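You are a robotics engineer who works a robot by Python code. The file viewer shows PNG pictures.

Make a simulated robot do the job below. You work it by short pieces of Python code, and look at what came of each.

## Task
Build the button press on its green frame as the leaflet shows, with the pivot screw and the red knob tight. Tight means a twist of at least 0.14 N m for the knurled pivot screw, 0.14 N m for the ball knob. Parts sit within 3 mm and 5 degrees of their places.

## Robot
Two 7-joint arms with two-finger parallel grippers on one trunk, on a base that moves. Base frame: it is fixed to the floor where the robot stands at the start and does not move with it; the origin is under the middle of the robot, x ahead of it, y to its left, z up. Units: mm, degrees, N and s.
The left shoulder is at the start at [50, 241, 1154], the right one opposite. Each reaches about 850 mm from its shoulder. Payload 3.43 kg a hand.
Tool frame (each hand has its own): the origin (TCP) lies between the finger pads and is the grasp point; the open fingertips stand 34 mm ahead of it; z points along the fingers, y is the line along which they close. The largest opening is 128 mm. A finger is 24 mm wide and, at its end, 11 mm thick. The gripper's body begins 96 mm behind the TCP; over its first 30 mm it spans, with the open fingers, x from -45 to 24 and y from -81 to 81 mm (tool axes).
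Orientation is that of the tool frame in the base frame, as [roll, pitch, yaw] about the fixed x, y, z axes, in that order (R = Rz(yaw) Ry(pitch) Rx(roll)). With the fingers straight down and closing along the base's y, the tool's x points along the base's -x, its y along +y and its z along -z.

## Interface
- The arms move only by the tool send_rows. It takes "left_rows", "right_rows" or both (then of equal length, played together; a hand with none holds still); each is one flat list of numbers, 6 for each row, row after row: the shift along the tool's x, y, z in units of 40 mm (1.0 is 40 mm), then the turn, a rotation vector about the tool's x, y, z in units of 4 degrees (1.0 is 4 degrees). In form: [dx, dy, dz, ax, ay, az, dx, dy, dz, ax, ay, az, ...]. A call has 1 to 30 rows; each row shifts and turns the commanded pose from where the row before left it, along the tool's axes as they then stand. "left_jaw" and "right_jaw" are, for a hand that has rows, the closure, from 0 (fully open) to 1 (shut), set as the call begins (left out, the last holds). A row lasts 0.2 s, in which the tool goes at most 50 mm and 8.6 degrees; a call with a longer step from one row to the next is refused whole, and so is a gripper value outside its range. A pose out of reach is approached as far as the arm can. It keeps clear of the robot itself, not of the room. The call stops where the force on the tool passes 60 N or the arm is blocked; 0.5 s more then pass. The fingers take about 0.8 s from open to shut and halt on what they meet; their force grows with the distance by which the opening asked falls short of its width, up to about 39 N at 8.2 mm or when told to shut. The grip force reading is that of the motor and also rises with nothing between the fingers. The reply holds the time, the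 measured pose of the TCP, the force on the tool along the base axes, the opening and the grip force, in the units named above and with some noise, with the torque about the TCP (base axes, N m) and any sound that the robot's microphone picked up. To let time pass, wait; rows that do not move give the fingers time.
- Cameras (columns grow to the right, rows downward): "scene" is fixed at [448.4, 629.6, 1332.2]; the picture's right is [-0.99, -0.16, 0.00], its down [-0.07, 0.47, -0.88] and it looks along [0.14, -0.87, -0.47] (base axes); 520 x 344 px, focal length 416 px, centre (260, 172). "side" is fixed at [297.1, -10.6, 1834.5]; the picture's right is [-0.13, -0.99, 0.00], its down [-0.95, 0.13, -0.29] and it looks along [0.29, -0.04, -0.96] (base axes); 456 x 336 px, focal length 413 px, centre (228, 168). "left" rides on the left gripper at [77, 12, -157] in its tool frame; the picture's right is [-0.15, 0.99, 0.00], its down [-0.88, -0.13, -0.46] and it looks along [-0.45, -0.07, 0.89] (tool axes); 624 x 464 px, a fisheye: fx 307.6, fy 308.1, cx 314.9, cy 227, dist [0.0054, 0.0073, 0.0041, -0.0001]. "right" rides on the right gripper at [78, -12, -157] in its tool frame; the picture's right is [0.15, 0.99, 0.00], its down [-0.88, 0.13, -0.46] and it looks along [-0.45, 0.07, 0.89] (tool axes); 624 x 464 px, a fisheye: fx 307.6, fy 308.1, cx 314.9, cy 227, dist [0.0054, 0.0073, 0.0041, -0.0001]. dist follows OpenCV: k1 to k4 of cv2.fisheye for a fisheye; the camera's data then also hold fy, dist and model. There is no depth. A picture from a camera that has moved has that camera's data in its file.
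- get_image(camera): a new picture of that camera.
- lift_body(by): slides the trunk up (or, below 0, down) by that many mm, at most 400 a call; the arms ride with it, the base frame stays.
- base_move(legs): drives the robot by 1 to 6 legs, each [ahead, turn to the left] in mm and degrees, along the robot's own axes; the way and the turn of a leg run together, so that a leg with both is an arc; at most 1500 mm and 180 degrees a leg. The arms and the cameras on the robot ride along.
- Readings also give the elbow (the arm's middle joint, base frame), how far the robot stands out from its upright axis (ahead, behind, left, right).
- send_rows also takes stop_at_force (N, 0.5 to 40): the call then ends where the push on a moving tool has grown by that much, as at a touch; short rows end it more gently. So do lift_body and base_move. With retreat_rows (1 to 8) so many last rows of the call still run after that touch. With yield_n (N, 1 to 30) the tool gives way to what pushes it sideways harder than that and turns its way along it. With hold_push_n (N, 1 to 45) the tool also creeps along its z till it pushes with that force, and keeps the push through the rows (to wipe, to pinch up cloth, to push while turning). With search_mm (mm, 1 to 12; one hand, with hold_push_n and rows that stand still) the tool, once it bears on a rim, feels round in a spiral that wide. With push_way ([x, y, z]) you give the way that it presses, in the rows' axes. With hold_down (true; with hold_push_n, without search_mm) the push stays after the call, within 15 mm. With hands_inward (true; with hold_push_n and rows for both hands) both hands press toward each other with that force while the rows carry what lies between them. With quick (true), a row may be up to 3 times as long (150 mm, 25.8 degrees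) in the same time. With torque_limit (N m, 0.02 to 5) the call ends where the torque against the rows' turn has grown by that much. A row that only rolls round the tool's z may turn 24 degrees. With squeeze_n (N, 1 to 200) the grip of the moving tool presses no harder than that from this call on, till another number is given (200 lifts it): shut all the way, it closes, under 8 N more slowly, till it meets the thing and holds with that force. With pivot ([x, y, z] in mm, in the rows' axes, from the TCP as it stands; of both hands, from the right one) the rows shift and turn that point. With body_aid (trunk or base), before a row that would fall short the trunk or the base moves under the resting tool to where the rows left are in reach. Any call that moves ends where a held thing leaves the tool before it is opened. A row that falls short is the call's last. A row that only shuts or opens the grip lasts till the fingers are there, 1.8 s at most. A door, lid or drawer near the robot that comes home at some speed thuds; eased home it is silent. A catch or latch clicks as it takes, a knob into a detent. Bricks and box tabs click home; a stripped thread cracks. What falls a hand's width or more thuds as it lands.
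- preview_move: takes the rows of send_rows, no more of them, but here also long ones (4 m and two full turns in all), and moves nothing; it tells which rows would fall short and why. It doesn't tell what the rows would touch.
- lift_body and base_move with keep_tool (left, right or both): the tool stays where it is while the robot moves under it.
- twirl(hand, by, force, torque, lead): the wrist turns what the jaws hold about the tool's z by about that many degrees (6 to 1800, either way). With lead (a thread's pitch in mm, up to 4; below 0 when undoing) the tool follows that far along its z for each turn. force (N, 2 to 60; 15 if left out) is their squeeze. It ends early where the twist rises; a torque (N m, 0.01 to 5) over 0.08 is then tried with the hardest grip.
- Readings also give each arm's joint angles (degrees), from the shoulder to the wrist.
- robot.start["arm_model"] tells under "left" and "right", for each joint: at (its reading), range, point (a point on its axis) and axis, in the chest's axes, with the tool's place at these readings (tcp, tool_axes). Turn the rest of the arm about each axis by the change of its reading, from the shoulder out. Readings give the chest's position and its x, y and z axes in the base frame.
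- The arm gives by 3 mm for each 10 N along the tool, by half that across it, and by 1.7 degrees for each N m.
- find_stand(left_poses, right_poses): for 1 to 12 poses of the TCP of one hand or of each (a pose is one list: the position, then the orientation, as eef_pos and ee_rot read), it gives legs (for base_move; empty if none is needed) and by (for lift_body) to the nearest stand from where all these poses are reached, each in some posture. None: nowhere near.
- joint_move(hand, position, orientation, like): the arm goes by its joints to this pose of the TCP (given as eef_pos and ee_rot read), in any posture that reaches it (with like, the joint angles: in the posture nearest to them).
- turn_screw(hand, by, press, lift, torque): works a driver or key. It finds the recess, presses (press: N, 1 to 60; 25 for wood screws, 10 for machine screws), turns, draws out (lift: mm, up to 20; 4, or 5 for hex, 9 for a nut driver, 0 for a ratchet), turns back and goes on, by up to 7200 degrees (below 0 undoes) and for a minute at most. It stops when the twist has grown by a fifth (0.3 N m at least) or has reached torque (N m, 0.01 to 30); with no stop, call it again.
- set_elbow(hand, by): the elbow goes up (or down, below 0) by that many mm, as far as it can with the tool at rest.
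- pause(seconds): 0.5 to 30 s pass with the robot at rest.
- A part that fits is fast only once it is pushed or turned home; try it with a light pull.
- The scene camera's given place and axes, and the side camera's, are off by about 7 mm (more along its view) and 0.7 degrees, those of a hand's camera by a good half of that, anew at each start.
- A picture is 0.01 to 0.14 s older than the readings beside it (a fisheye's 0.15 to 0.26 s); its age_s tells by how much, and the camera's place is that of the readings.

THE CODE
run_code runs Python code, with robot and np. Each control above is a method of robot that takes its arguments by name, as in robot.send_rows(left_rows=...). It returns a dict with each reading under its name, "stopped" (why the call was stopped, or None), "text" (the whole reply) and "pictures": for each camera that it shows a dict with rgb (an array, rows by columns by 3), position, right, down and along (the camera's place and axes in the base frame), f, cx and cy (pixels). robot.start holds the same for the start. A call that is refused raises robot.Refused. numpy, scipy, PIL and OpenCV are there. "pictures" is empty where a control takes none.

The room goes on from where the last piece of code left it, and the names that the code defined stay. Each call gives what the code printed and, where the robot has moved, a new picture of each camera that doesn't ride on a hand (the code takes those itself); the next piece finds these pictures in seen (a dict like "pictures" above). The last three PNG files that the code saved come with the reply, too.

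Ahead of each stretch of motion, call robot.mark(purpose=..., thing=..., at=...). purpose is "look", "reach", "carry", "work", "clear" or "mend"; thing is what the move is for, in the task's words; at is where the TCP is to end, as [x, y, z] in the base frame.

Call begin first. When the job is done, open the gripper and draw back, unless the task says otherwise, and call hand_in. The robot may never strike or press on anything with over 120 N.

Request:
begin()

```text
The code runs in /workdir/runs/start0.
time_s: 0.0
left_eef_pos: [423.5, 116.7, 1128.2]
left_ee_rot: [179.9, 0.1, -179.9]
left_wrist_force: [0.0, 0.1, -0.1]
left_ft_torque: [0.0, -0.02, 0.02]
left_finger_gap: 128.1
left_grip_force: 0.1
left_joint angles: [114.7, 29.5, -83.7, 93.5, -66.6, 106.3, -111.4]
left_elbow: [303.6, 375.2, 1272.3]
right_eef_pos: [312.1, -518.0, 1150.1]
right_ee_rot: [-179.9, 0.0, 179.9]
right_wrist_force: [-0.1, -0.2, 0.1]
right_ft_torque: [-0.04, 0.04, -0.01]
right_finger_gap: 128.2
right_grip_force: 0.1
right_joint angles: [17.5, 114.0, 3.2, 93.7, 115.6, -108.9, 5.0]
right_elbow: [31.3, -524.2, 1281.2]
trunk travel left (down, up): [-325.0, 76.0]
robot x, y, heading: [-1.0, 0.6, 0.2]
stands out: [470.0, 280.0, 439.0, 599.0]
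chest position: [0.2, -0.5, 1153.2]
chest axes: [[1.0, 0.0, 0.0], [0.0, 1.0, 0.0], [0.0, 0.0, 1.0]]
at 0 s; pictures: scene, side
```

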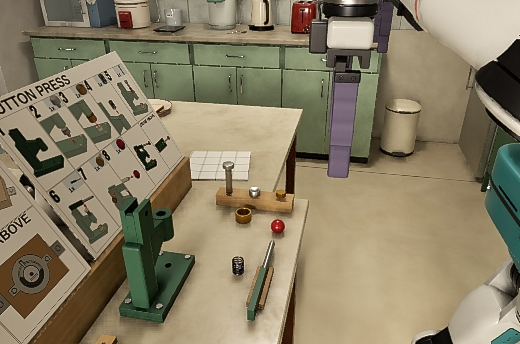

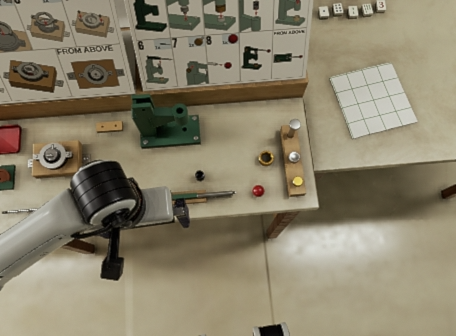

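```python
from PIL import Image
import cv2, json
print(robot.start.keys())
print({k:v for k,v in robot.start.items() if k not in('pictures','text')})
def save(img,name,s=1):
    im=Image.fromarray(img)
    if s!=1: im=im.resize((int(im.width*s),int(im.height*s)),Image.LANCZOS)
    im.save(name)
P={}
for c in ['left','right','scene','side']:
    r=robot.get_image(camera=c)
    P[c]=r['pictures'][c]
    print(c,{k:v for k,v in P[c].items() if k!='rgb'})
save(P['left']['rgb'],'l.png',2);save(P['right']['rgb'],'r.png',2);save(P['scene']['rgb'],'s.png',3)
```

```text
dict_keys(['stopped', 'text', 'time_s', 'left_eef_pos', 'left_ee_rot', 'left_wrist_force', 'left_ft_torque', 'left_finger_gap', 'left_grip_force', 'left_joint angles', 'left_elbow', 'right_eef_pos', 'right_ee_rot', 'right_wrist_force', 'right_ft_torque', 'right_finger_gap', 'right_grip_force', 'right_joint angles', 'right_elbow', 'trunk travel left (down, up)', 'robot x, y, heading', 'stands out', 'chest position', 'chest axes', 'pictures', 'arm_model'])
{'stopped': None, 'time_s': 0.0, 'left_eef_pos': [423.5, 116.7, 1128.2], 'left_ee_rot': [179.9, 0.1, -179.9], 'left_wrist_force': [0.0, 0.1, -0.1], 'left_ft_torque': [0.0, -0.02, 0.02], 'left_finger_gap': 128.1, 'left_grip_force': 0.1, 'left_joint angles': [114.7, 29.5, -83.7, 93.5, -66.6, 106.3, -111.4], 'left_elbow': [303.6, 375.2, 1272.3], 'right_eef_pos': [312.1, -518.0, 1150.1], 'right_ee_rot': [-179.9, 0.0, 179.9], 'right_wrist_force': [-0.1, -0.2, 0.1], 'right_ft_torque': [-0.04, 0.04, -0.01], 'right_finger_gap': 128.2, 'right_grip_force': 0.1, 'right_joint angles': [17.5, 114.0, 3.2, 93.7, 115.6, -108.9, 5.0], 'right_elbow': [31.3, -524.2, 1281.2], 'trunk travel left (down, up)': [-325.0, 76.0], 'robot x, y, heading': [-1.0, 0.6, 0.2], 'stands out': [470.0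, 280.0, 439.0, 599.0], 'chest position': [0.2, -0.5, 1153.2], 'chest axes': [[1.0, 0.0, 0.0], [0.0, 1.0, 0.0], [0.0, 0.0, 1.0]], 'arm_model': {'left': {'at': [114.68, 29.47, -83.67, 93.45, -66.64, 106.33, -111.39], 'range': [[-66.0, 170.0], [-23.0, 147.0], [-147.0, 147.0], [2.0, 144.0], [-164.0, 164.0], [-115.0, 115.0], [-172.0, 172.0]], 'point': [[50.0, 176.8, 0.0], [50.0, 241.2, 0.0], [123.6, 286.9, 33.8], [303.2, 376.3, 118.8], [353.1, 299.4, 153.5], [424.4, 117.1, 211.0], [424.5, 117.1, 156.0]], 'axis': [[0.0, -1.0, 0.0], [-0.4176, 0.0, 0.9086], [-0.7911, -0.4919, -0.3636], [0.4643, -0.0959, -0.8805], [-0.3499, 0.8934, -0.2818], [0.931, 0.3649, 0.001], [-0.0012, 0.0003, 1.0]], 'slides': [False, False, False, False, False, False, False], 'tcp': [424.7, 117.0, -25.0], 'tool_axes': [[-1.0, -0.0002, -0.0012], [-0.0002, 1.0, -0.0003], [0.0012, -0.0003, -1.0]]}, 'right': {'at': [17.51, 113.96, 3.24, 93.71, 115.62, -108.89, 4.98], 'range': [[-66.0, 170.0], [-23.0, 147.0], [-147.0, 147.0], [2.0, 144.0], [-164.0, 164.0], [-115.0, 115.0], [-172.0, 172.0]], 'point': [[50.0, -176.7, 0.0], [50.0, -241.1, 0.0], [38.6, -326.1, 36.0], [30.9, -524.0, 127.0], [120.1, -534.3, 166.3], [312.4, -517.6, 232.4], [312.4, -517.6, 177.4]], 'axis': [[0.0, -1.0, 0.0], [-0.9537, 0.0, -0.3008], [-0.1221, -0.9139, 0.3872], [-0.3284, 0.4054, 0.8531], [0.9425, 0.082, 0.3239], [0.0867, -0.9962, 0.0], [0.0001, 0.0, -1.0]], 'slides': [False, False, False, False, False, False, False], 'tcp': [312.4, -517.6, -3.6], 'tool_axes': [[-1.0, 0.0, -0.0001], [0.0, 1.0, 0.0], [0.0001, 0.0, -1.0]]}}}
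left {'position': array([ 347.1,  129. , 1286.9]), 'right': array([ 0.1465,  0.9893, -0.001 ]), 'down': array([ 0.8802, -0.1298,  0.4565]), 'along': array([ 0.4514, -0.0678, -0.8898]), 'f': 307.6, 'cx': 314.9, 'cy': 227.0, 'fy': 308.1, 'dist': array([ 0.0054,  0.0073,  0.0041, -0.0001]), 'model': 'fisheye', 'age_s': 0.208}
right {'position': array([ 234.4, -529.9, 1307.5]), 'right': array([-1.471e-01,  9.891e-01,  2.000e-04]), 'down': array([0.8802, 0.1308, 0.4562]), 'along': array([ 0.4512,  0.0673, -0.8899]), 'f': 307.6, 'cx': 314.9, 'cy': 227.0, 'fy': 308.1, 'dist': array([ 0.0054,  0.0073,  0.0041, -0.0001]), 'model': 'fisheye', 'age_s': 0.183}
scene {'position': array([ 448.4,  629.6, 1332.2]), 'right': array([-0.9876, -0.1571,  0.    ]), 'down': array([-0.0741,  0.4662, -0.8816]), 'along': array([ 0.1385, -0.8706, -0.4721]), 'f': 415.7, 'cx': 260.0, 'cy': 172.0, 'age_s': 0.129}
side {'position': array([ 297.1,  -10.6, 1834.5]), 'right': array([-0.1338, -0.991 ,  0.    ]), 'down': array([-0.9487,  0.1281, -0.2891]), 'along': array([ 0.2865, -0.0387, -0.9573]), 'f': 413.3, 'cx': 228.0, 'cy': 168.0, 'age_s': 0.106}
at 0 s; pictures: l.png, r.png, s.png
```

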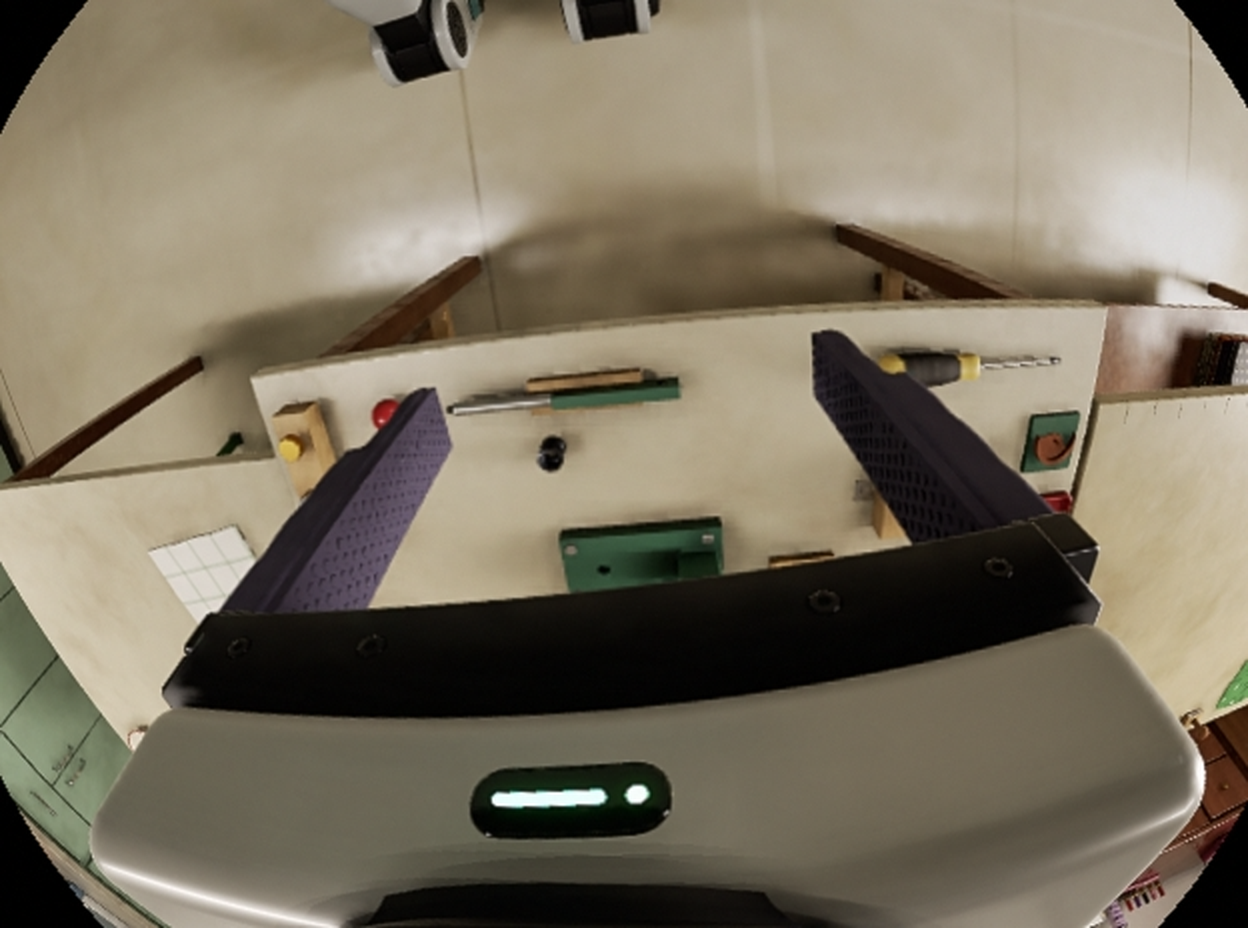

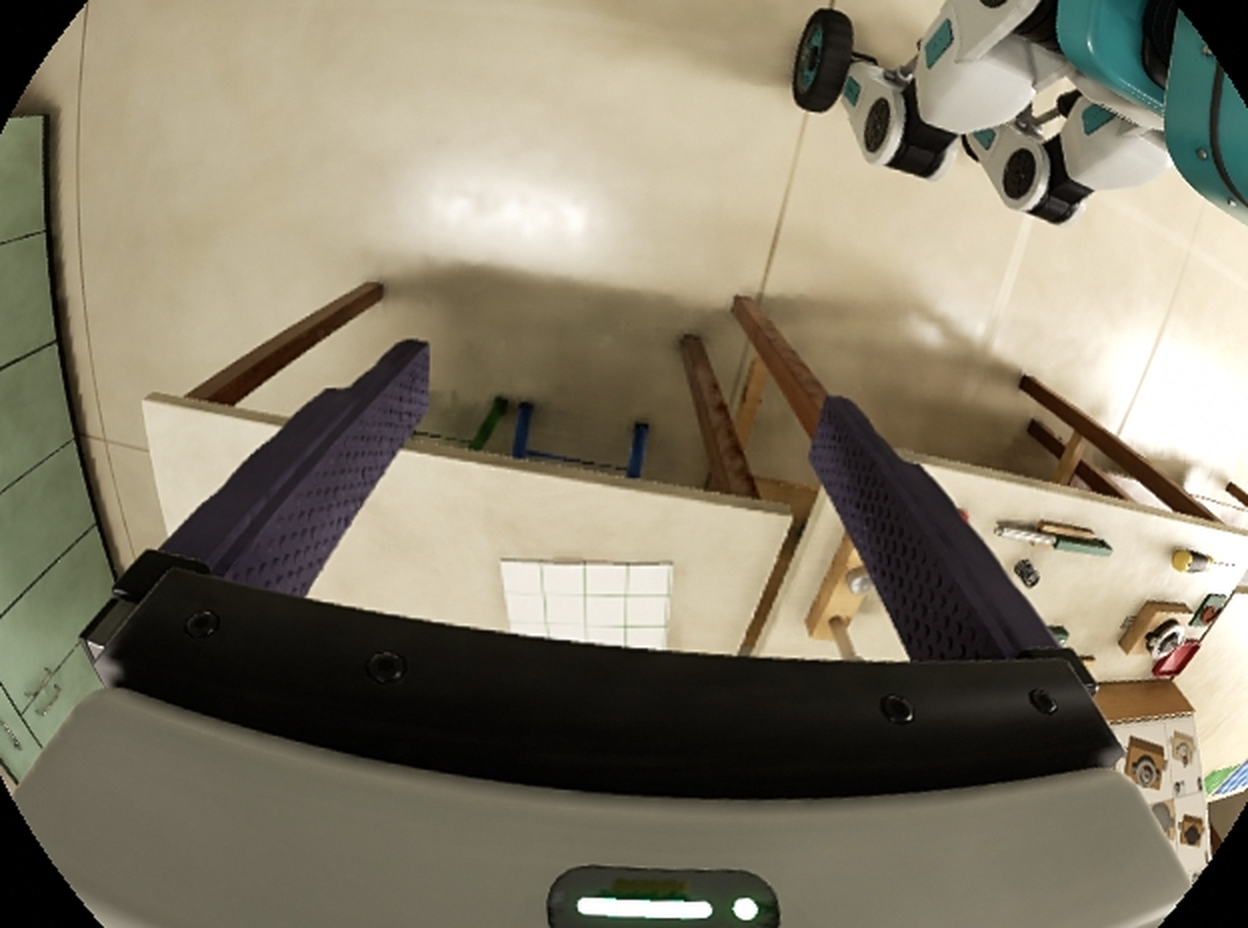

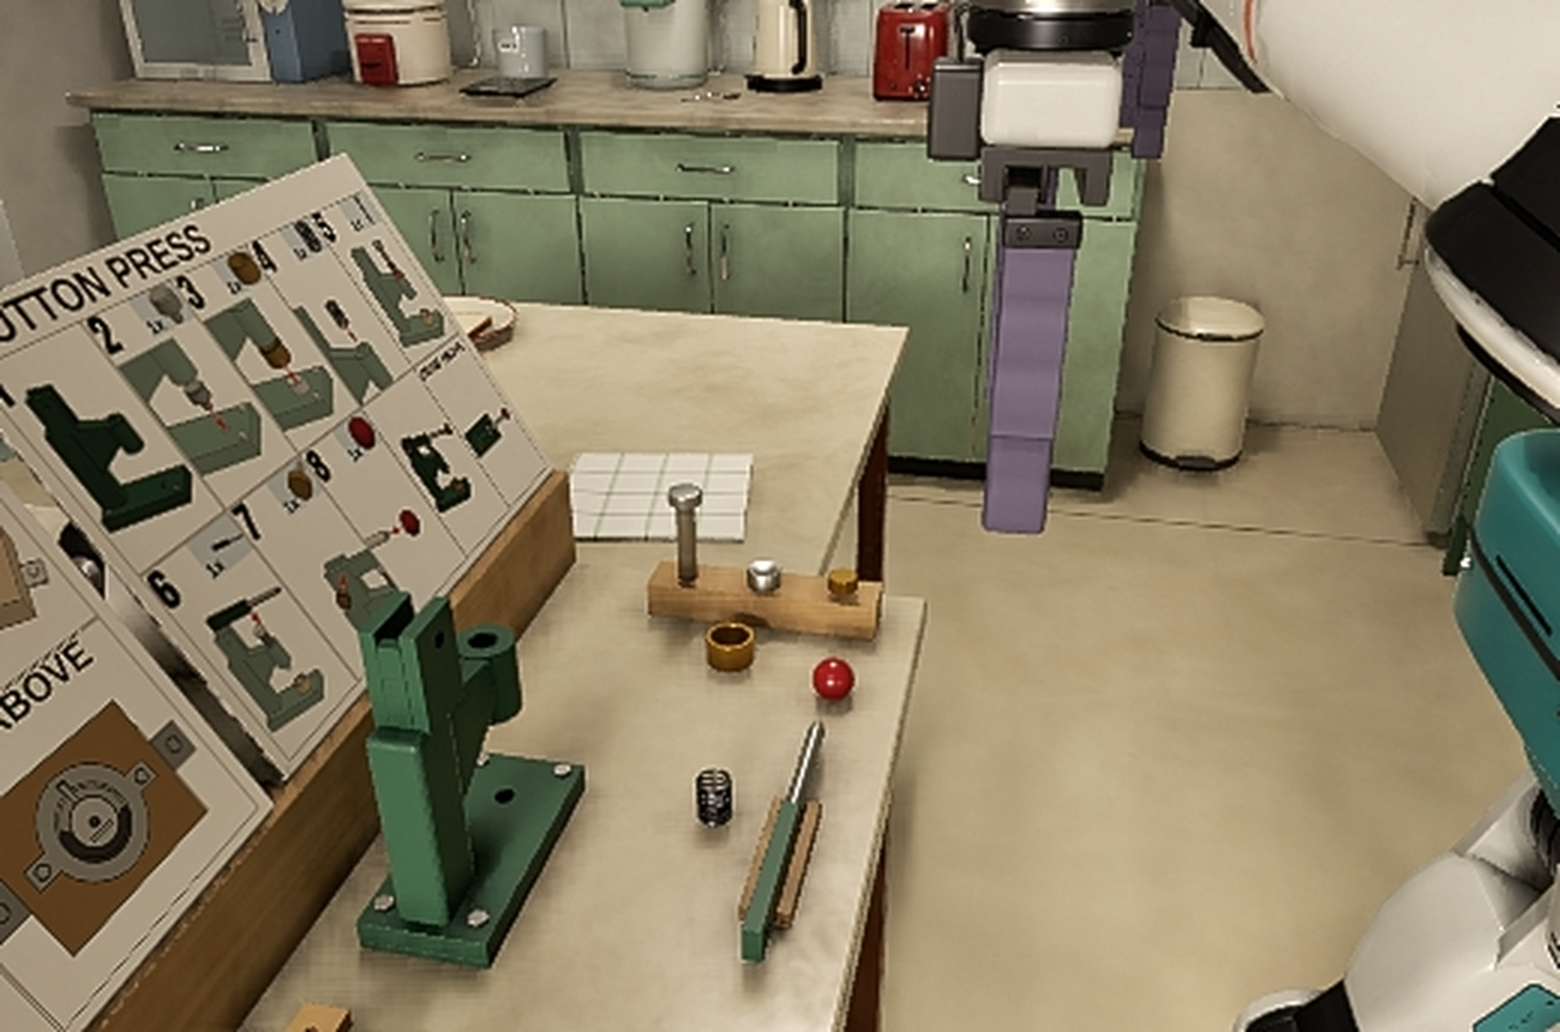

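```python
def grab(c,n=8):
    ims=[]
    for i in range(n):
        p=robot.get_image(camera=c)['pictures'][c]
        ims.append(p['rgb'].astype(np.float32))
    q=dict(p); q['rgb']=np.clip(np.mean(ims,0)+0.5,0,255).astype(np.uint8); q['frames']=ims
    return q
def crop(p,x0,y0,x1,y1,s,name,grid=0,gamma=1.0):
    img=p['rgb'] if isinstance(p,dict) else p
    c=img[y0:y1,x0:x1]
    if gamma!=1: c=(255*(c/255.)**gamma).astype(np.uint8)
    c=cv2.resize(c,None,fx=s,fy=s,interpolation=cv2.INTER_CUBIC)
    if grid:
        c=c.copy()
        for x in range((x0//grid+1)*grid,x1,grid):
            X=int((x-x0+0.5)*s); cv2.line(c,(X,0),(X,8),(255,255,0),1); cv2.putText(c,str(x),(X-12,20),0,0.4,(0,255,255),1)
        for y in range((y0//grid+1)*grid,y1,grid):
            Y=int((y-y0+0.5)*s); cv2.line(c,(0,Y),(8,Y),(255,255,0),1); cv2.putText(c,str(y),(10,Y+4),0,0.4,(0,255,255),1)
    Image.fromarray(c).save(name)
S0=grab('scene',12); D0=grab('side',12); L0=grab('left',8); R0=grab('right',8)
crop(S0,0,40,200,270,6,'a.png')
crop(D0,120,0,320,110,7,'b.png')
crop(D0,120,85,330,225,7,'c.png',10)
```

```text
at 0 s; pictures: a.png, b.png, c.png
```

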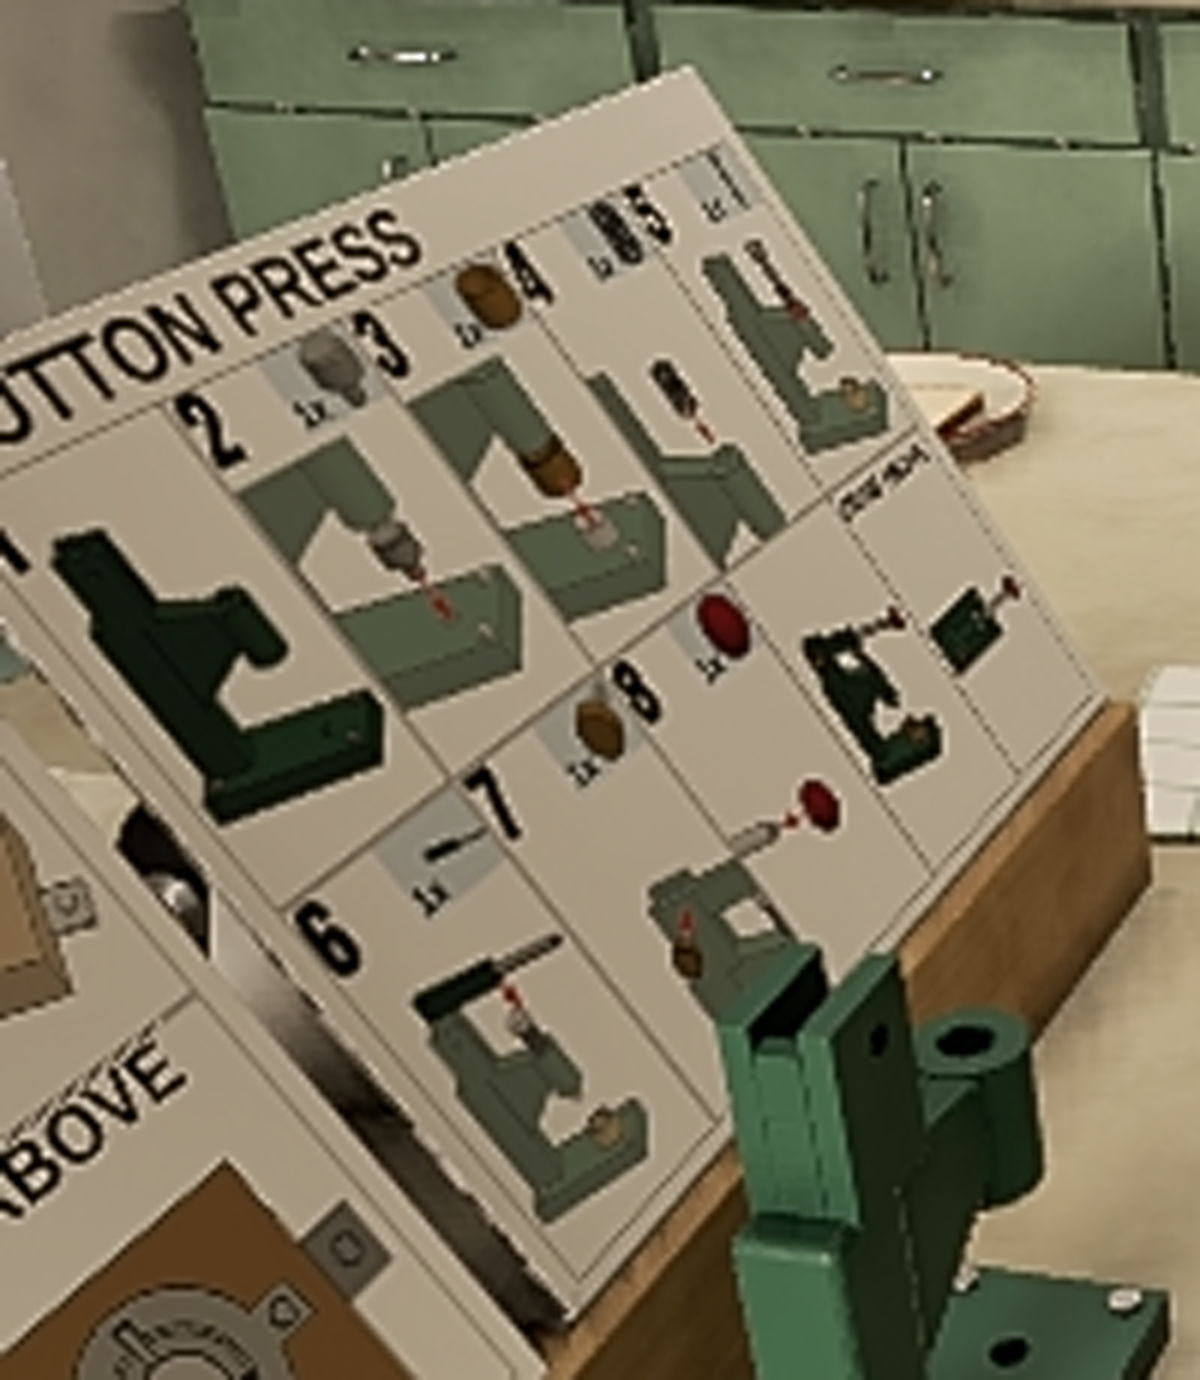

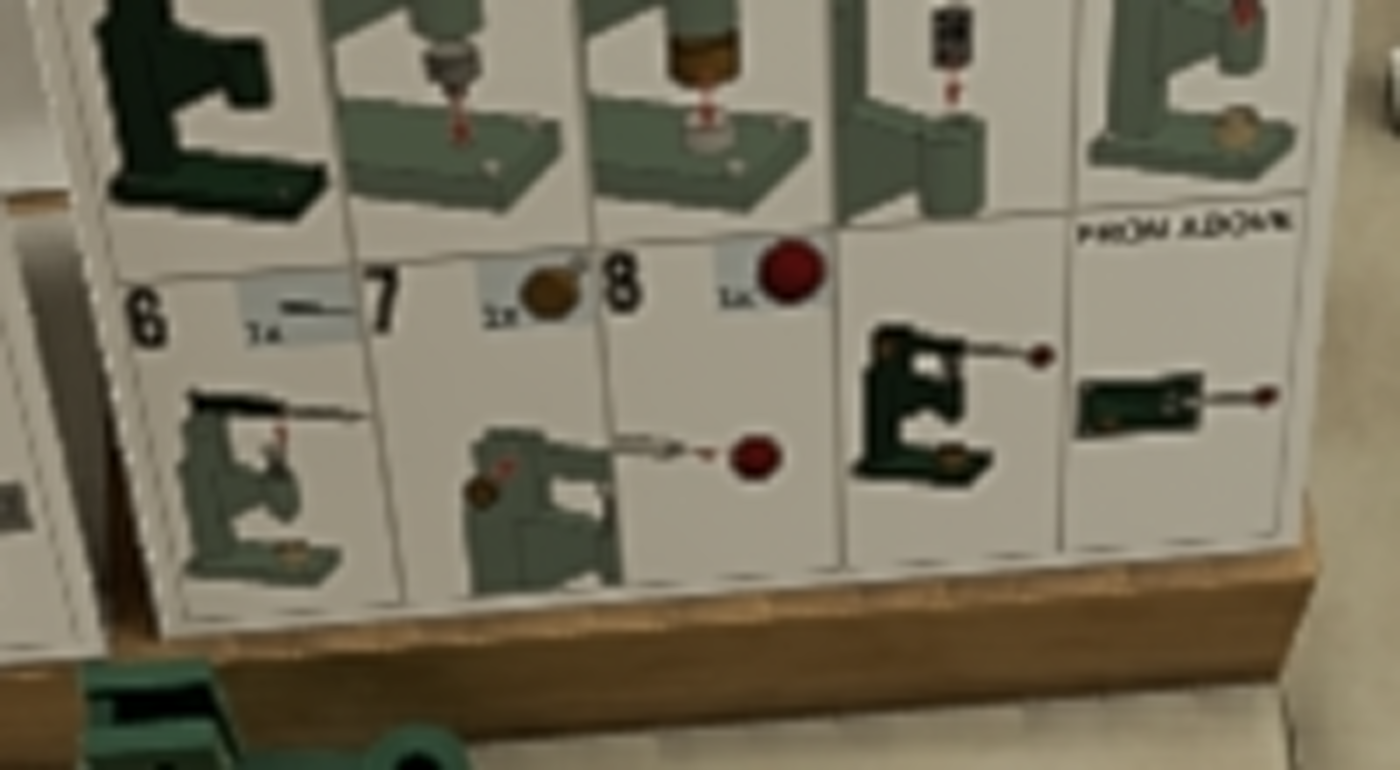

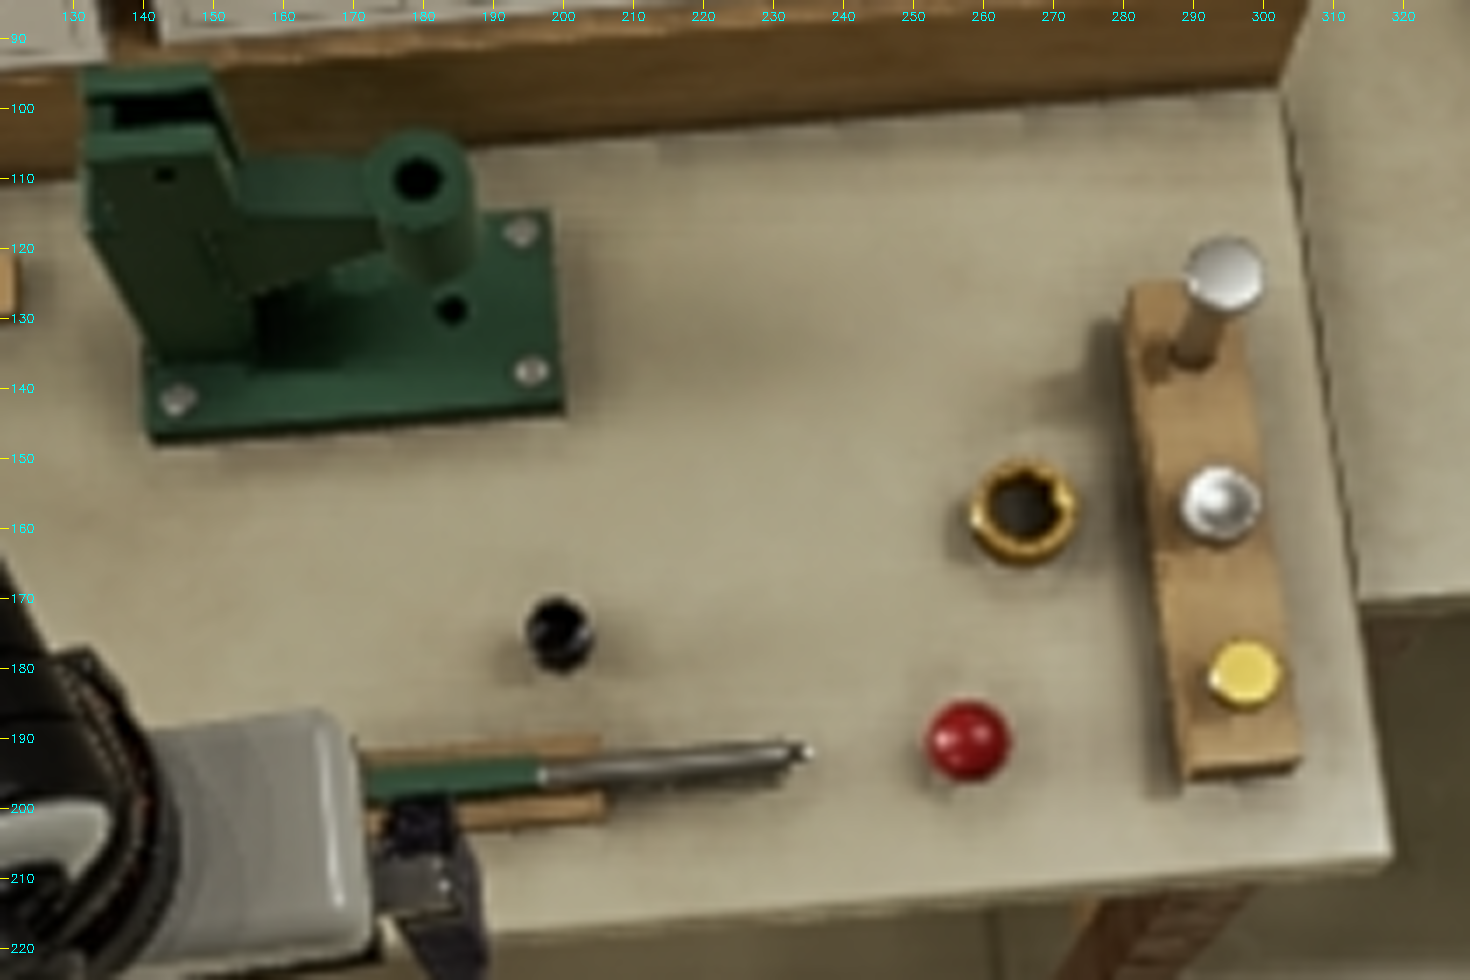

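```python
crop(S0,105,185,215,335,9,'a.png',10,0.8)
crop(S0,200,150,320,330,8,'b.png',10,0.8)
crop(L0,110,160,400,310,5,'c.png',10,0.8)
```

```text
at 0 s; pictures: a.png, b.png, c.png
```

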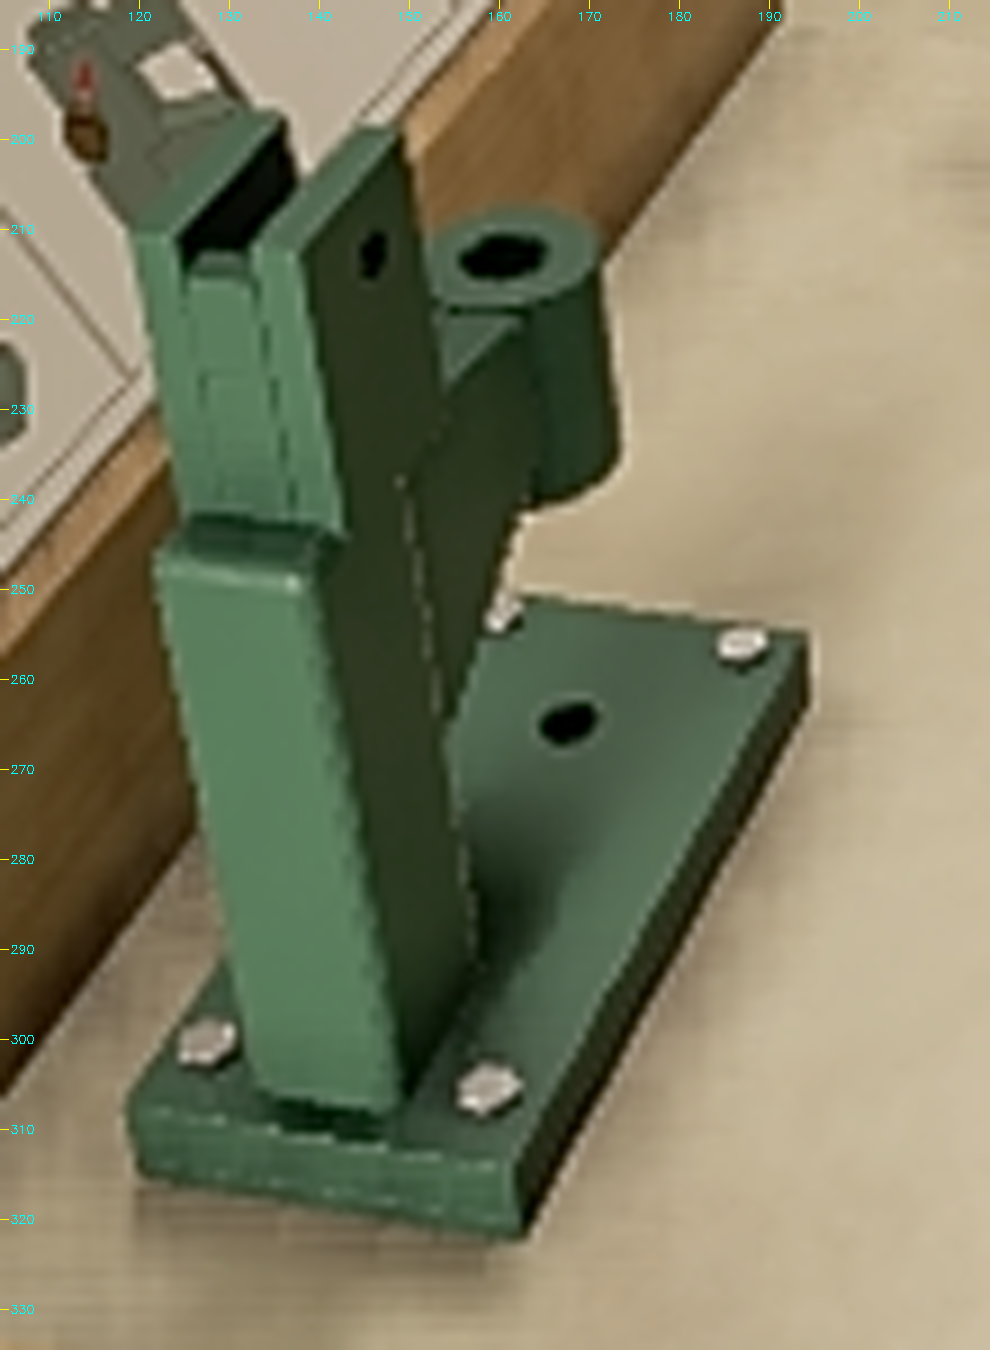

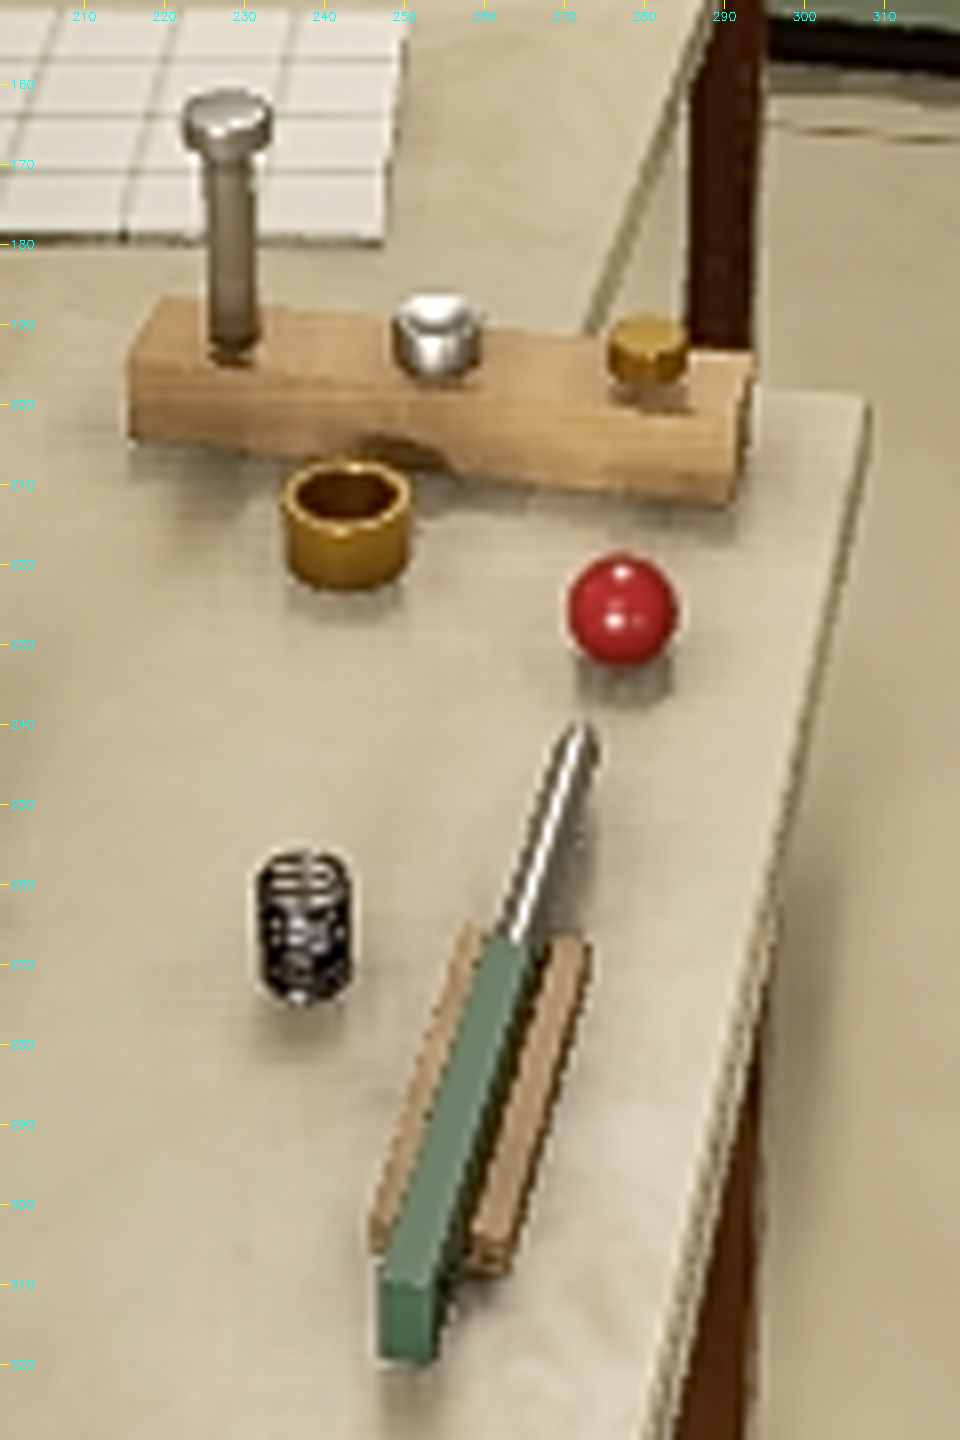

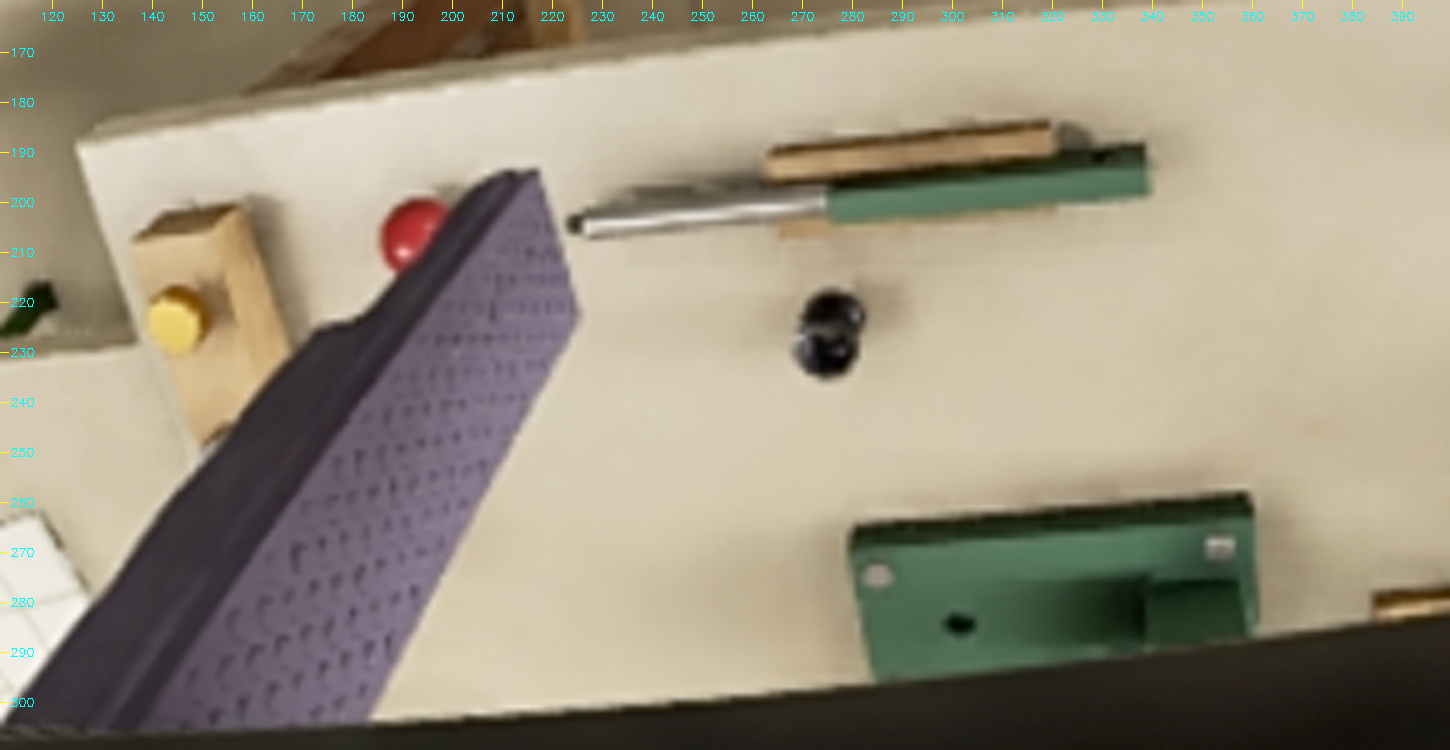

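```python
from scipy.spatial.transform import Rotation as Rot
from scipy.optimize import least_squares
def camR(p): 
    M=np.array([p['right'],p['down'],p['along']],float).T
    U,_,Vt=np.linalg.svd(M); return U@Vt
def proj(p,X,R=None,t=None):
    R=camR(p) if R is None else R; t=np.array(p['position'],float) if t is None else t
    X=np.atleast_2d(X).astype(float); c=(X-t)@R
    if p.get('model')=='fisheye':
        r=np.hypot(c[:,0],c[:,1]); th=np.arctan2(r,c[:,2]); k=p['dist']
        d=th*(1+k[0]*th**2+k[1]*th**4+k[2]*th**6+k[3]*th**8)/np.maximum(r,1e-9)
        return np.stack([p['cx']+p['f']*c[:,0]*d,p['cy']+p['fy']*c[:,1]*d],1)
    return np.stack([p['cx']+p['f']*c[:,0]/c[:,2],p['cy']+p['f']*c[:,1]/c[:,2]],1)
def ray(p,uv,R=None):
    R=camR(p) if R is None else R
    if p.get('model')=='fisheye':
        a=(uv[0]-p['cx'])/p['f']; b=(uv[1]-p['cy'])/p['fy']; d=np.hypot(a,b); th=d;k=p['dist']
        for i in range(20): th=d/(1+k[0]*th**2+k[1]*th**4+k[2]*th**6+k[3]*th**8)
        v=np.array([a/d*np.sin(th),b/d*np.sin(th),np.cos(th)])
    else:
        v=np.array([(uv[0]-p['cx'])/p['f'],(uv[1]-p['cy'])/p['f'],1]); v/=np.linalg.norm(v)
    return R@v
def tri(obs):
    A=np.zeros((3,3));b=np.zeros(3)
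    for p,uv in obs:
        d=ray(p,uv);M=np.eye(3)-np.outer(d,d);A+=M;b+=M@np.array(p['position'],float)
    return np.linalg.solve(A,b)
def onz(p,uv,z):
    d=ray(p,uv);o=np.array(p['position'],float);return o+d*(z-o[2])/d[2]
np.set_printoptions(precision=2,suppress=True,linewidth=150)
OB={'S':dict(hole=(168.1,265.2),guide=(160.9,213.4),bNR=(187.4,256.3),bNL=(159.3,305.8),bFR=(160.9,253.2),piv=(146.6,213.2),ram=(228.5,164),die=(254.6,189),screw=(281,191.9),sleeve=(243.4,211.4),ball=(277.9,226.25),spring=(237.9,259.75),tip=(272.6,241.3),tc=(308.5,199.75),cNR=(194.6,255.4),cNL=(162.1,313.9),fk1=(149.3,199.4),fk2=(138.1,213.3)),
'D':dict(hole=(184.6,129.3),guide=(179.7,110.6),bNR=(195.9,138),bNL=(145.4,142),bFR=(194.4,118),piv=(143.6,109.9),ram=(295.1,124),die=(294.4,156.6),screw=(298,181.1),sleeve=(266.4,157.4),ball=(258.3,190.9),spring=(199.6,174.7),tip=(235.7,192.3),tc=(318.7,207.1),cNR=(200.6,142.3),cNL=(141.3,146.9),fk1=(150.4,106.4),fk2=(132.3,108)),
'L':dict(hole=(301.8,284.8),bNR=(285.4,274.8),bNL=(354,269.2),screw=(145,224.8),ball=(193.6,207.4),spring=(275.2,230),tip=(223.6,205),tc=(125.4,189.4),cNR=(279.8,270),cNL=(360.6,262.6))}
C={'S':S0,'D':D0,'L':L0}
names=list(OB['S'])
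for n in names:
    obs=[(C[k],OB[k][n]) for k in C if n in OB[k]]
    X=tri(obs); print(n,X,[ (proj(p,X)[0]-uv).round(1) for p,uv in obs])
crop(R0,400,240,624,360,6,'a.png',10,0.8)
```

```text
hole [723.34  47.15 798.77] [array([-2. , -0.2]), array([0.9, 2.4]), array([0.5, 1.6])]
guide [724.2   47.86 920.  ] [array([-2.7, -1.1]), array([0.5, 2.1])]
bNR [693.05  19.86 801.73] [array([-1.8, -0. ]), array([0.9, 2.5]), array([0.5, 1.9])]
bNL [698.75 153.54 803.8 ] [array([-1.9,  0.3]), array([0.9, 2.6]), array([0.4, 2.3])]
bFR [750.68  18.25 803.62] [array([-3.1, -1.2]), array([0.5, 2.4])]
piv [711.72 125.28 973.04] [array([-3.1, -1.3]), array([0.6, 2.2])]
ram [ 666.34 -229.19  883.68] [array([-2.2, -0.9]), array([0.4, 2.3])]
die [ 602.3  -224.97  822.54] [array([-1.9, -0.7]), array([0.2, 1.9])]
screw [ 535.93 -223.4   820.45] [array([-1.2, -0.3]), array([0.6, 2.4]), array([0.7, 1.7])]
sleeve [ 616.68 -156.18  801.31] [array([-1.9, -0.7]), array([0.2, 1.8])]
ball [ 530.27 -123.5   791.41] [array([-1. , -0.4]), array([0.9, 2.6]), array([1.2, 2.2])]
spring [590.02  22.14 808.29] [array([-1.1,  0.1]), array([0.6, 2.2]), array([0.4, 2.2])]
tip [534.28 -64.11 793.74] [array([-1. , -0.1]), array([0.5, 2.5]), array([0.6, 2.3])]
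tc [ 470.75 -273.55  774.58] [array([-1.2, -0.6]), array([0.6, 2.4]), array([0.9, 1.4])]
cNR [681.87   9.75 797.45] [array([-1.8, -0.1]), array([0.5, 2.2]), array([0.1, 1.4])]
cNL [688.44 166.81 800.02] [array([-1.5,  0.6]), array([0.6, 2.4]), array([-0. ,  2.5])]
fk1 [712.13 107.44 986.95] [array([-2.7, -1.1]), array([0.6, 2. ])]
fk2 [713.31 147.71 987.32] [array([-2.9, -1.2]), array([0.6, 2. ])]
at 0 s; pictures: a.png
```

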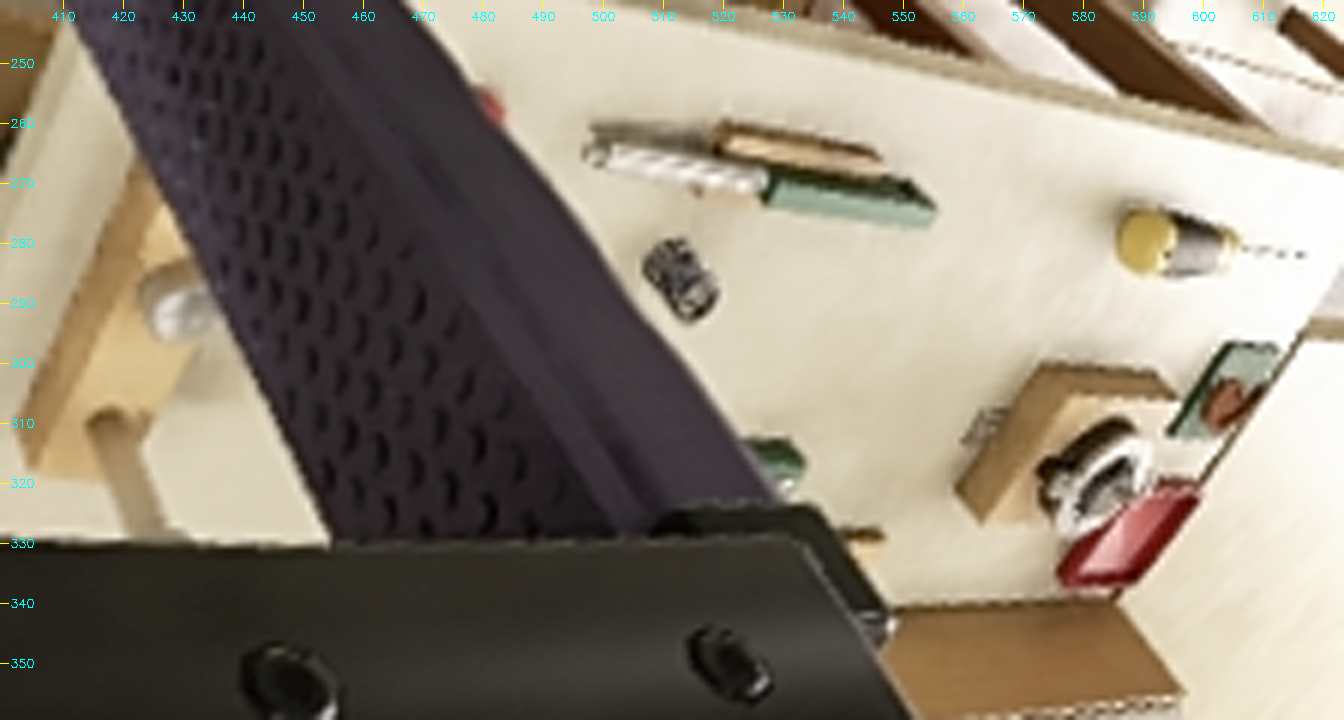

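```python
print('knee R',tri([(L0,(208,22)),(R0,(455,72))]),'knee L',tri([(L0,(305,8)),(R0,(525,95))]))
def Rtool(tilt,yaw,roll=0):
    # tilt from straight down towards heading yaw; roll about tool z
    R0_=np.diag([-1.,1,-1])
    return Rot.from_euler('z',yaw,degrees=True).as_matrix()@Rot.from_euler('y',-tilt,degrees=True).as_matrix()@R0_@Rot.from_euler('z',roll,degrees=True).as_matrix()
def eul(R): return Rot.from_matrix(R).as_euler('xyz',degrees=True)
def Rof(e): return Rot.from_euler('xyz',e,degrees=True).as_matrix()
def pose(p,R): return [float(v) for v in list(p)+list(eul(R))]
print(Rtool(45,0))
RP=[pose((585,-225,840),Rtool(48,0)),pose((705,38,835),Rtool(48,25)),pose((600,-156,812),Rtool(48,0)),pose((590,22,825),Rtool(0,0)),pose((724,47,970),Rtool(0,0)),pose((666,-229,900),Rtool(0,0)),pose((724,47,1080),Rtool(0,0)),pose((536,-223,845),Rtool(0,0)),pose((660,127,973),Rtool(90,-2)),pose((530,-123,820),Rtool(0,0)),pose((718,-100,973),Rtool(90,88))]
print(robot.find_stand(right_poses=RP)['text'])
crop(D0,0,130,220,300,6,'a.png',10,0.7)
crop(S0,290,0,520,344,4,'b.png',10,0.7)
```

```text
knee R [ 119.94 -133.44  425.12] knee L [124.86 134.2  420.76]
[[-0.71  0.    0.71]
 [ 0.    1.    0.  ]
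 [-0.71  0.   -0.71]]
code5:11: UserWarning: Gimbal lock detected. Setting third angle to zero since it is not possible to uniquely determine all angles.
  RP=[pose((585,-225,840),Rtool(48,0)),pose((705,38,835),Rtool(48,25)),pose((600,-156,812),Rtool(48,0)),pose((590,22,825),Rtool(0,0)),pose((724,47,970),Rtool(0,0)),pose((666,-229,900),Rtool(0,0)),pose((724,47,1080),Rtool(0,0)),pose((536,-223,845),Rtool(0,0)),pose((660,127,973),Rtool(90,-2)),pose((530,-123,820),Rtool(0,0)),pose((718,-100,973),Rtool(90,88))]
legs: [[0.0, 33.7], [270.4, 0.0], [0.0, -33.7]]
by: 0.0
at 0 s; pictures: scene, side, a.png, b.png
```

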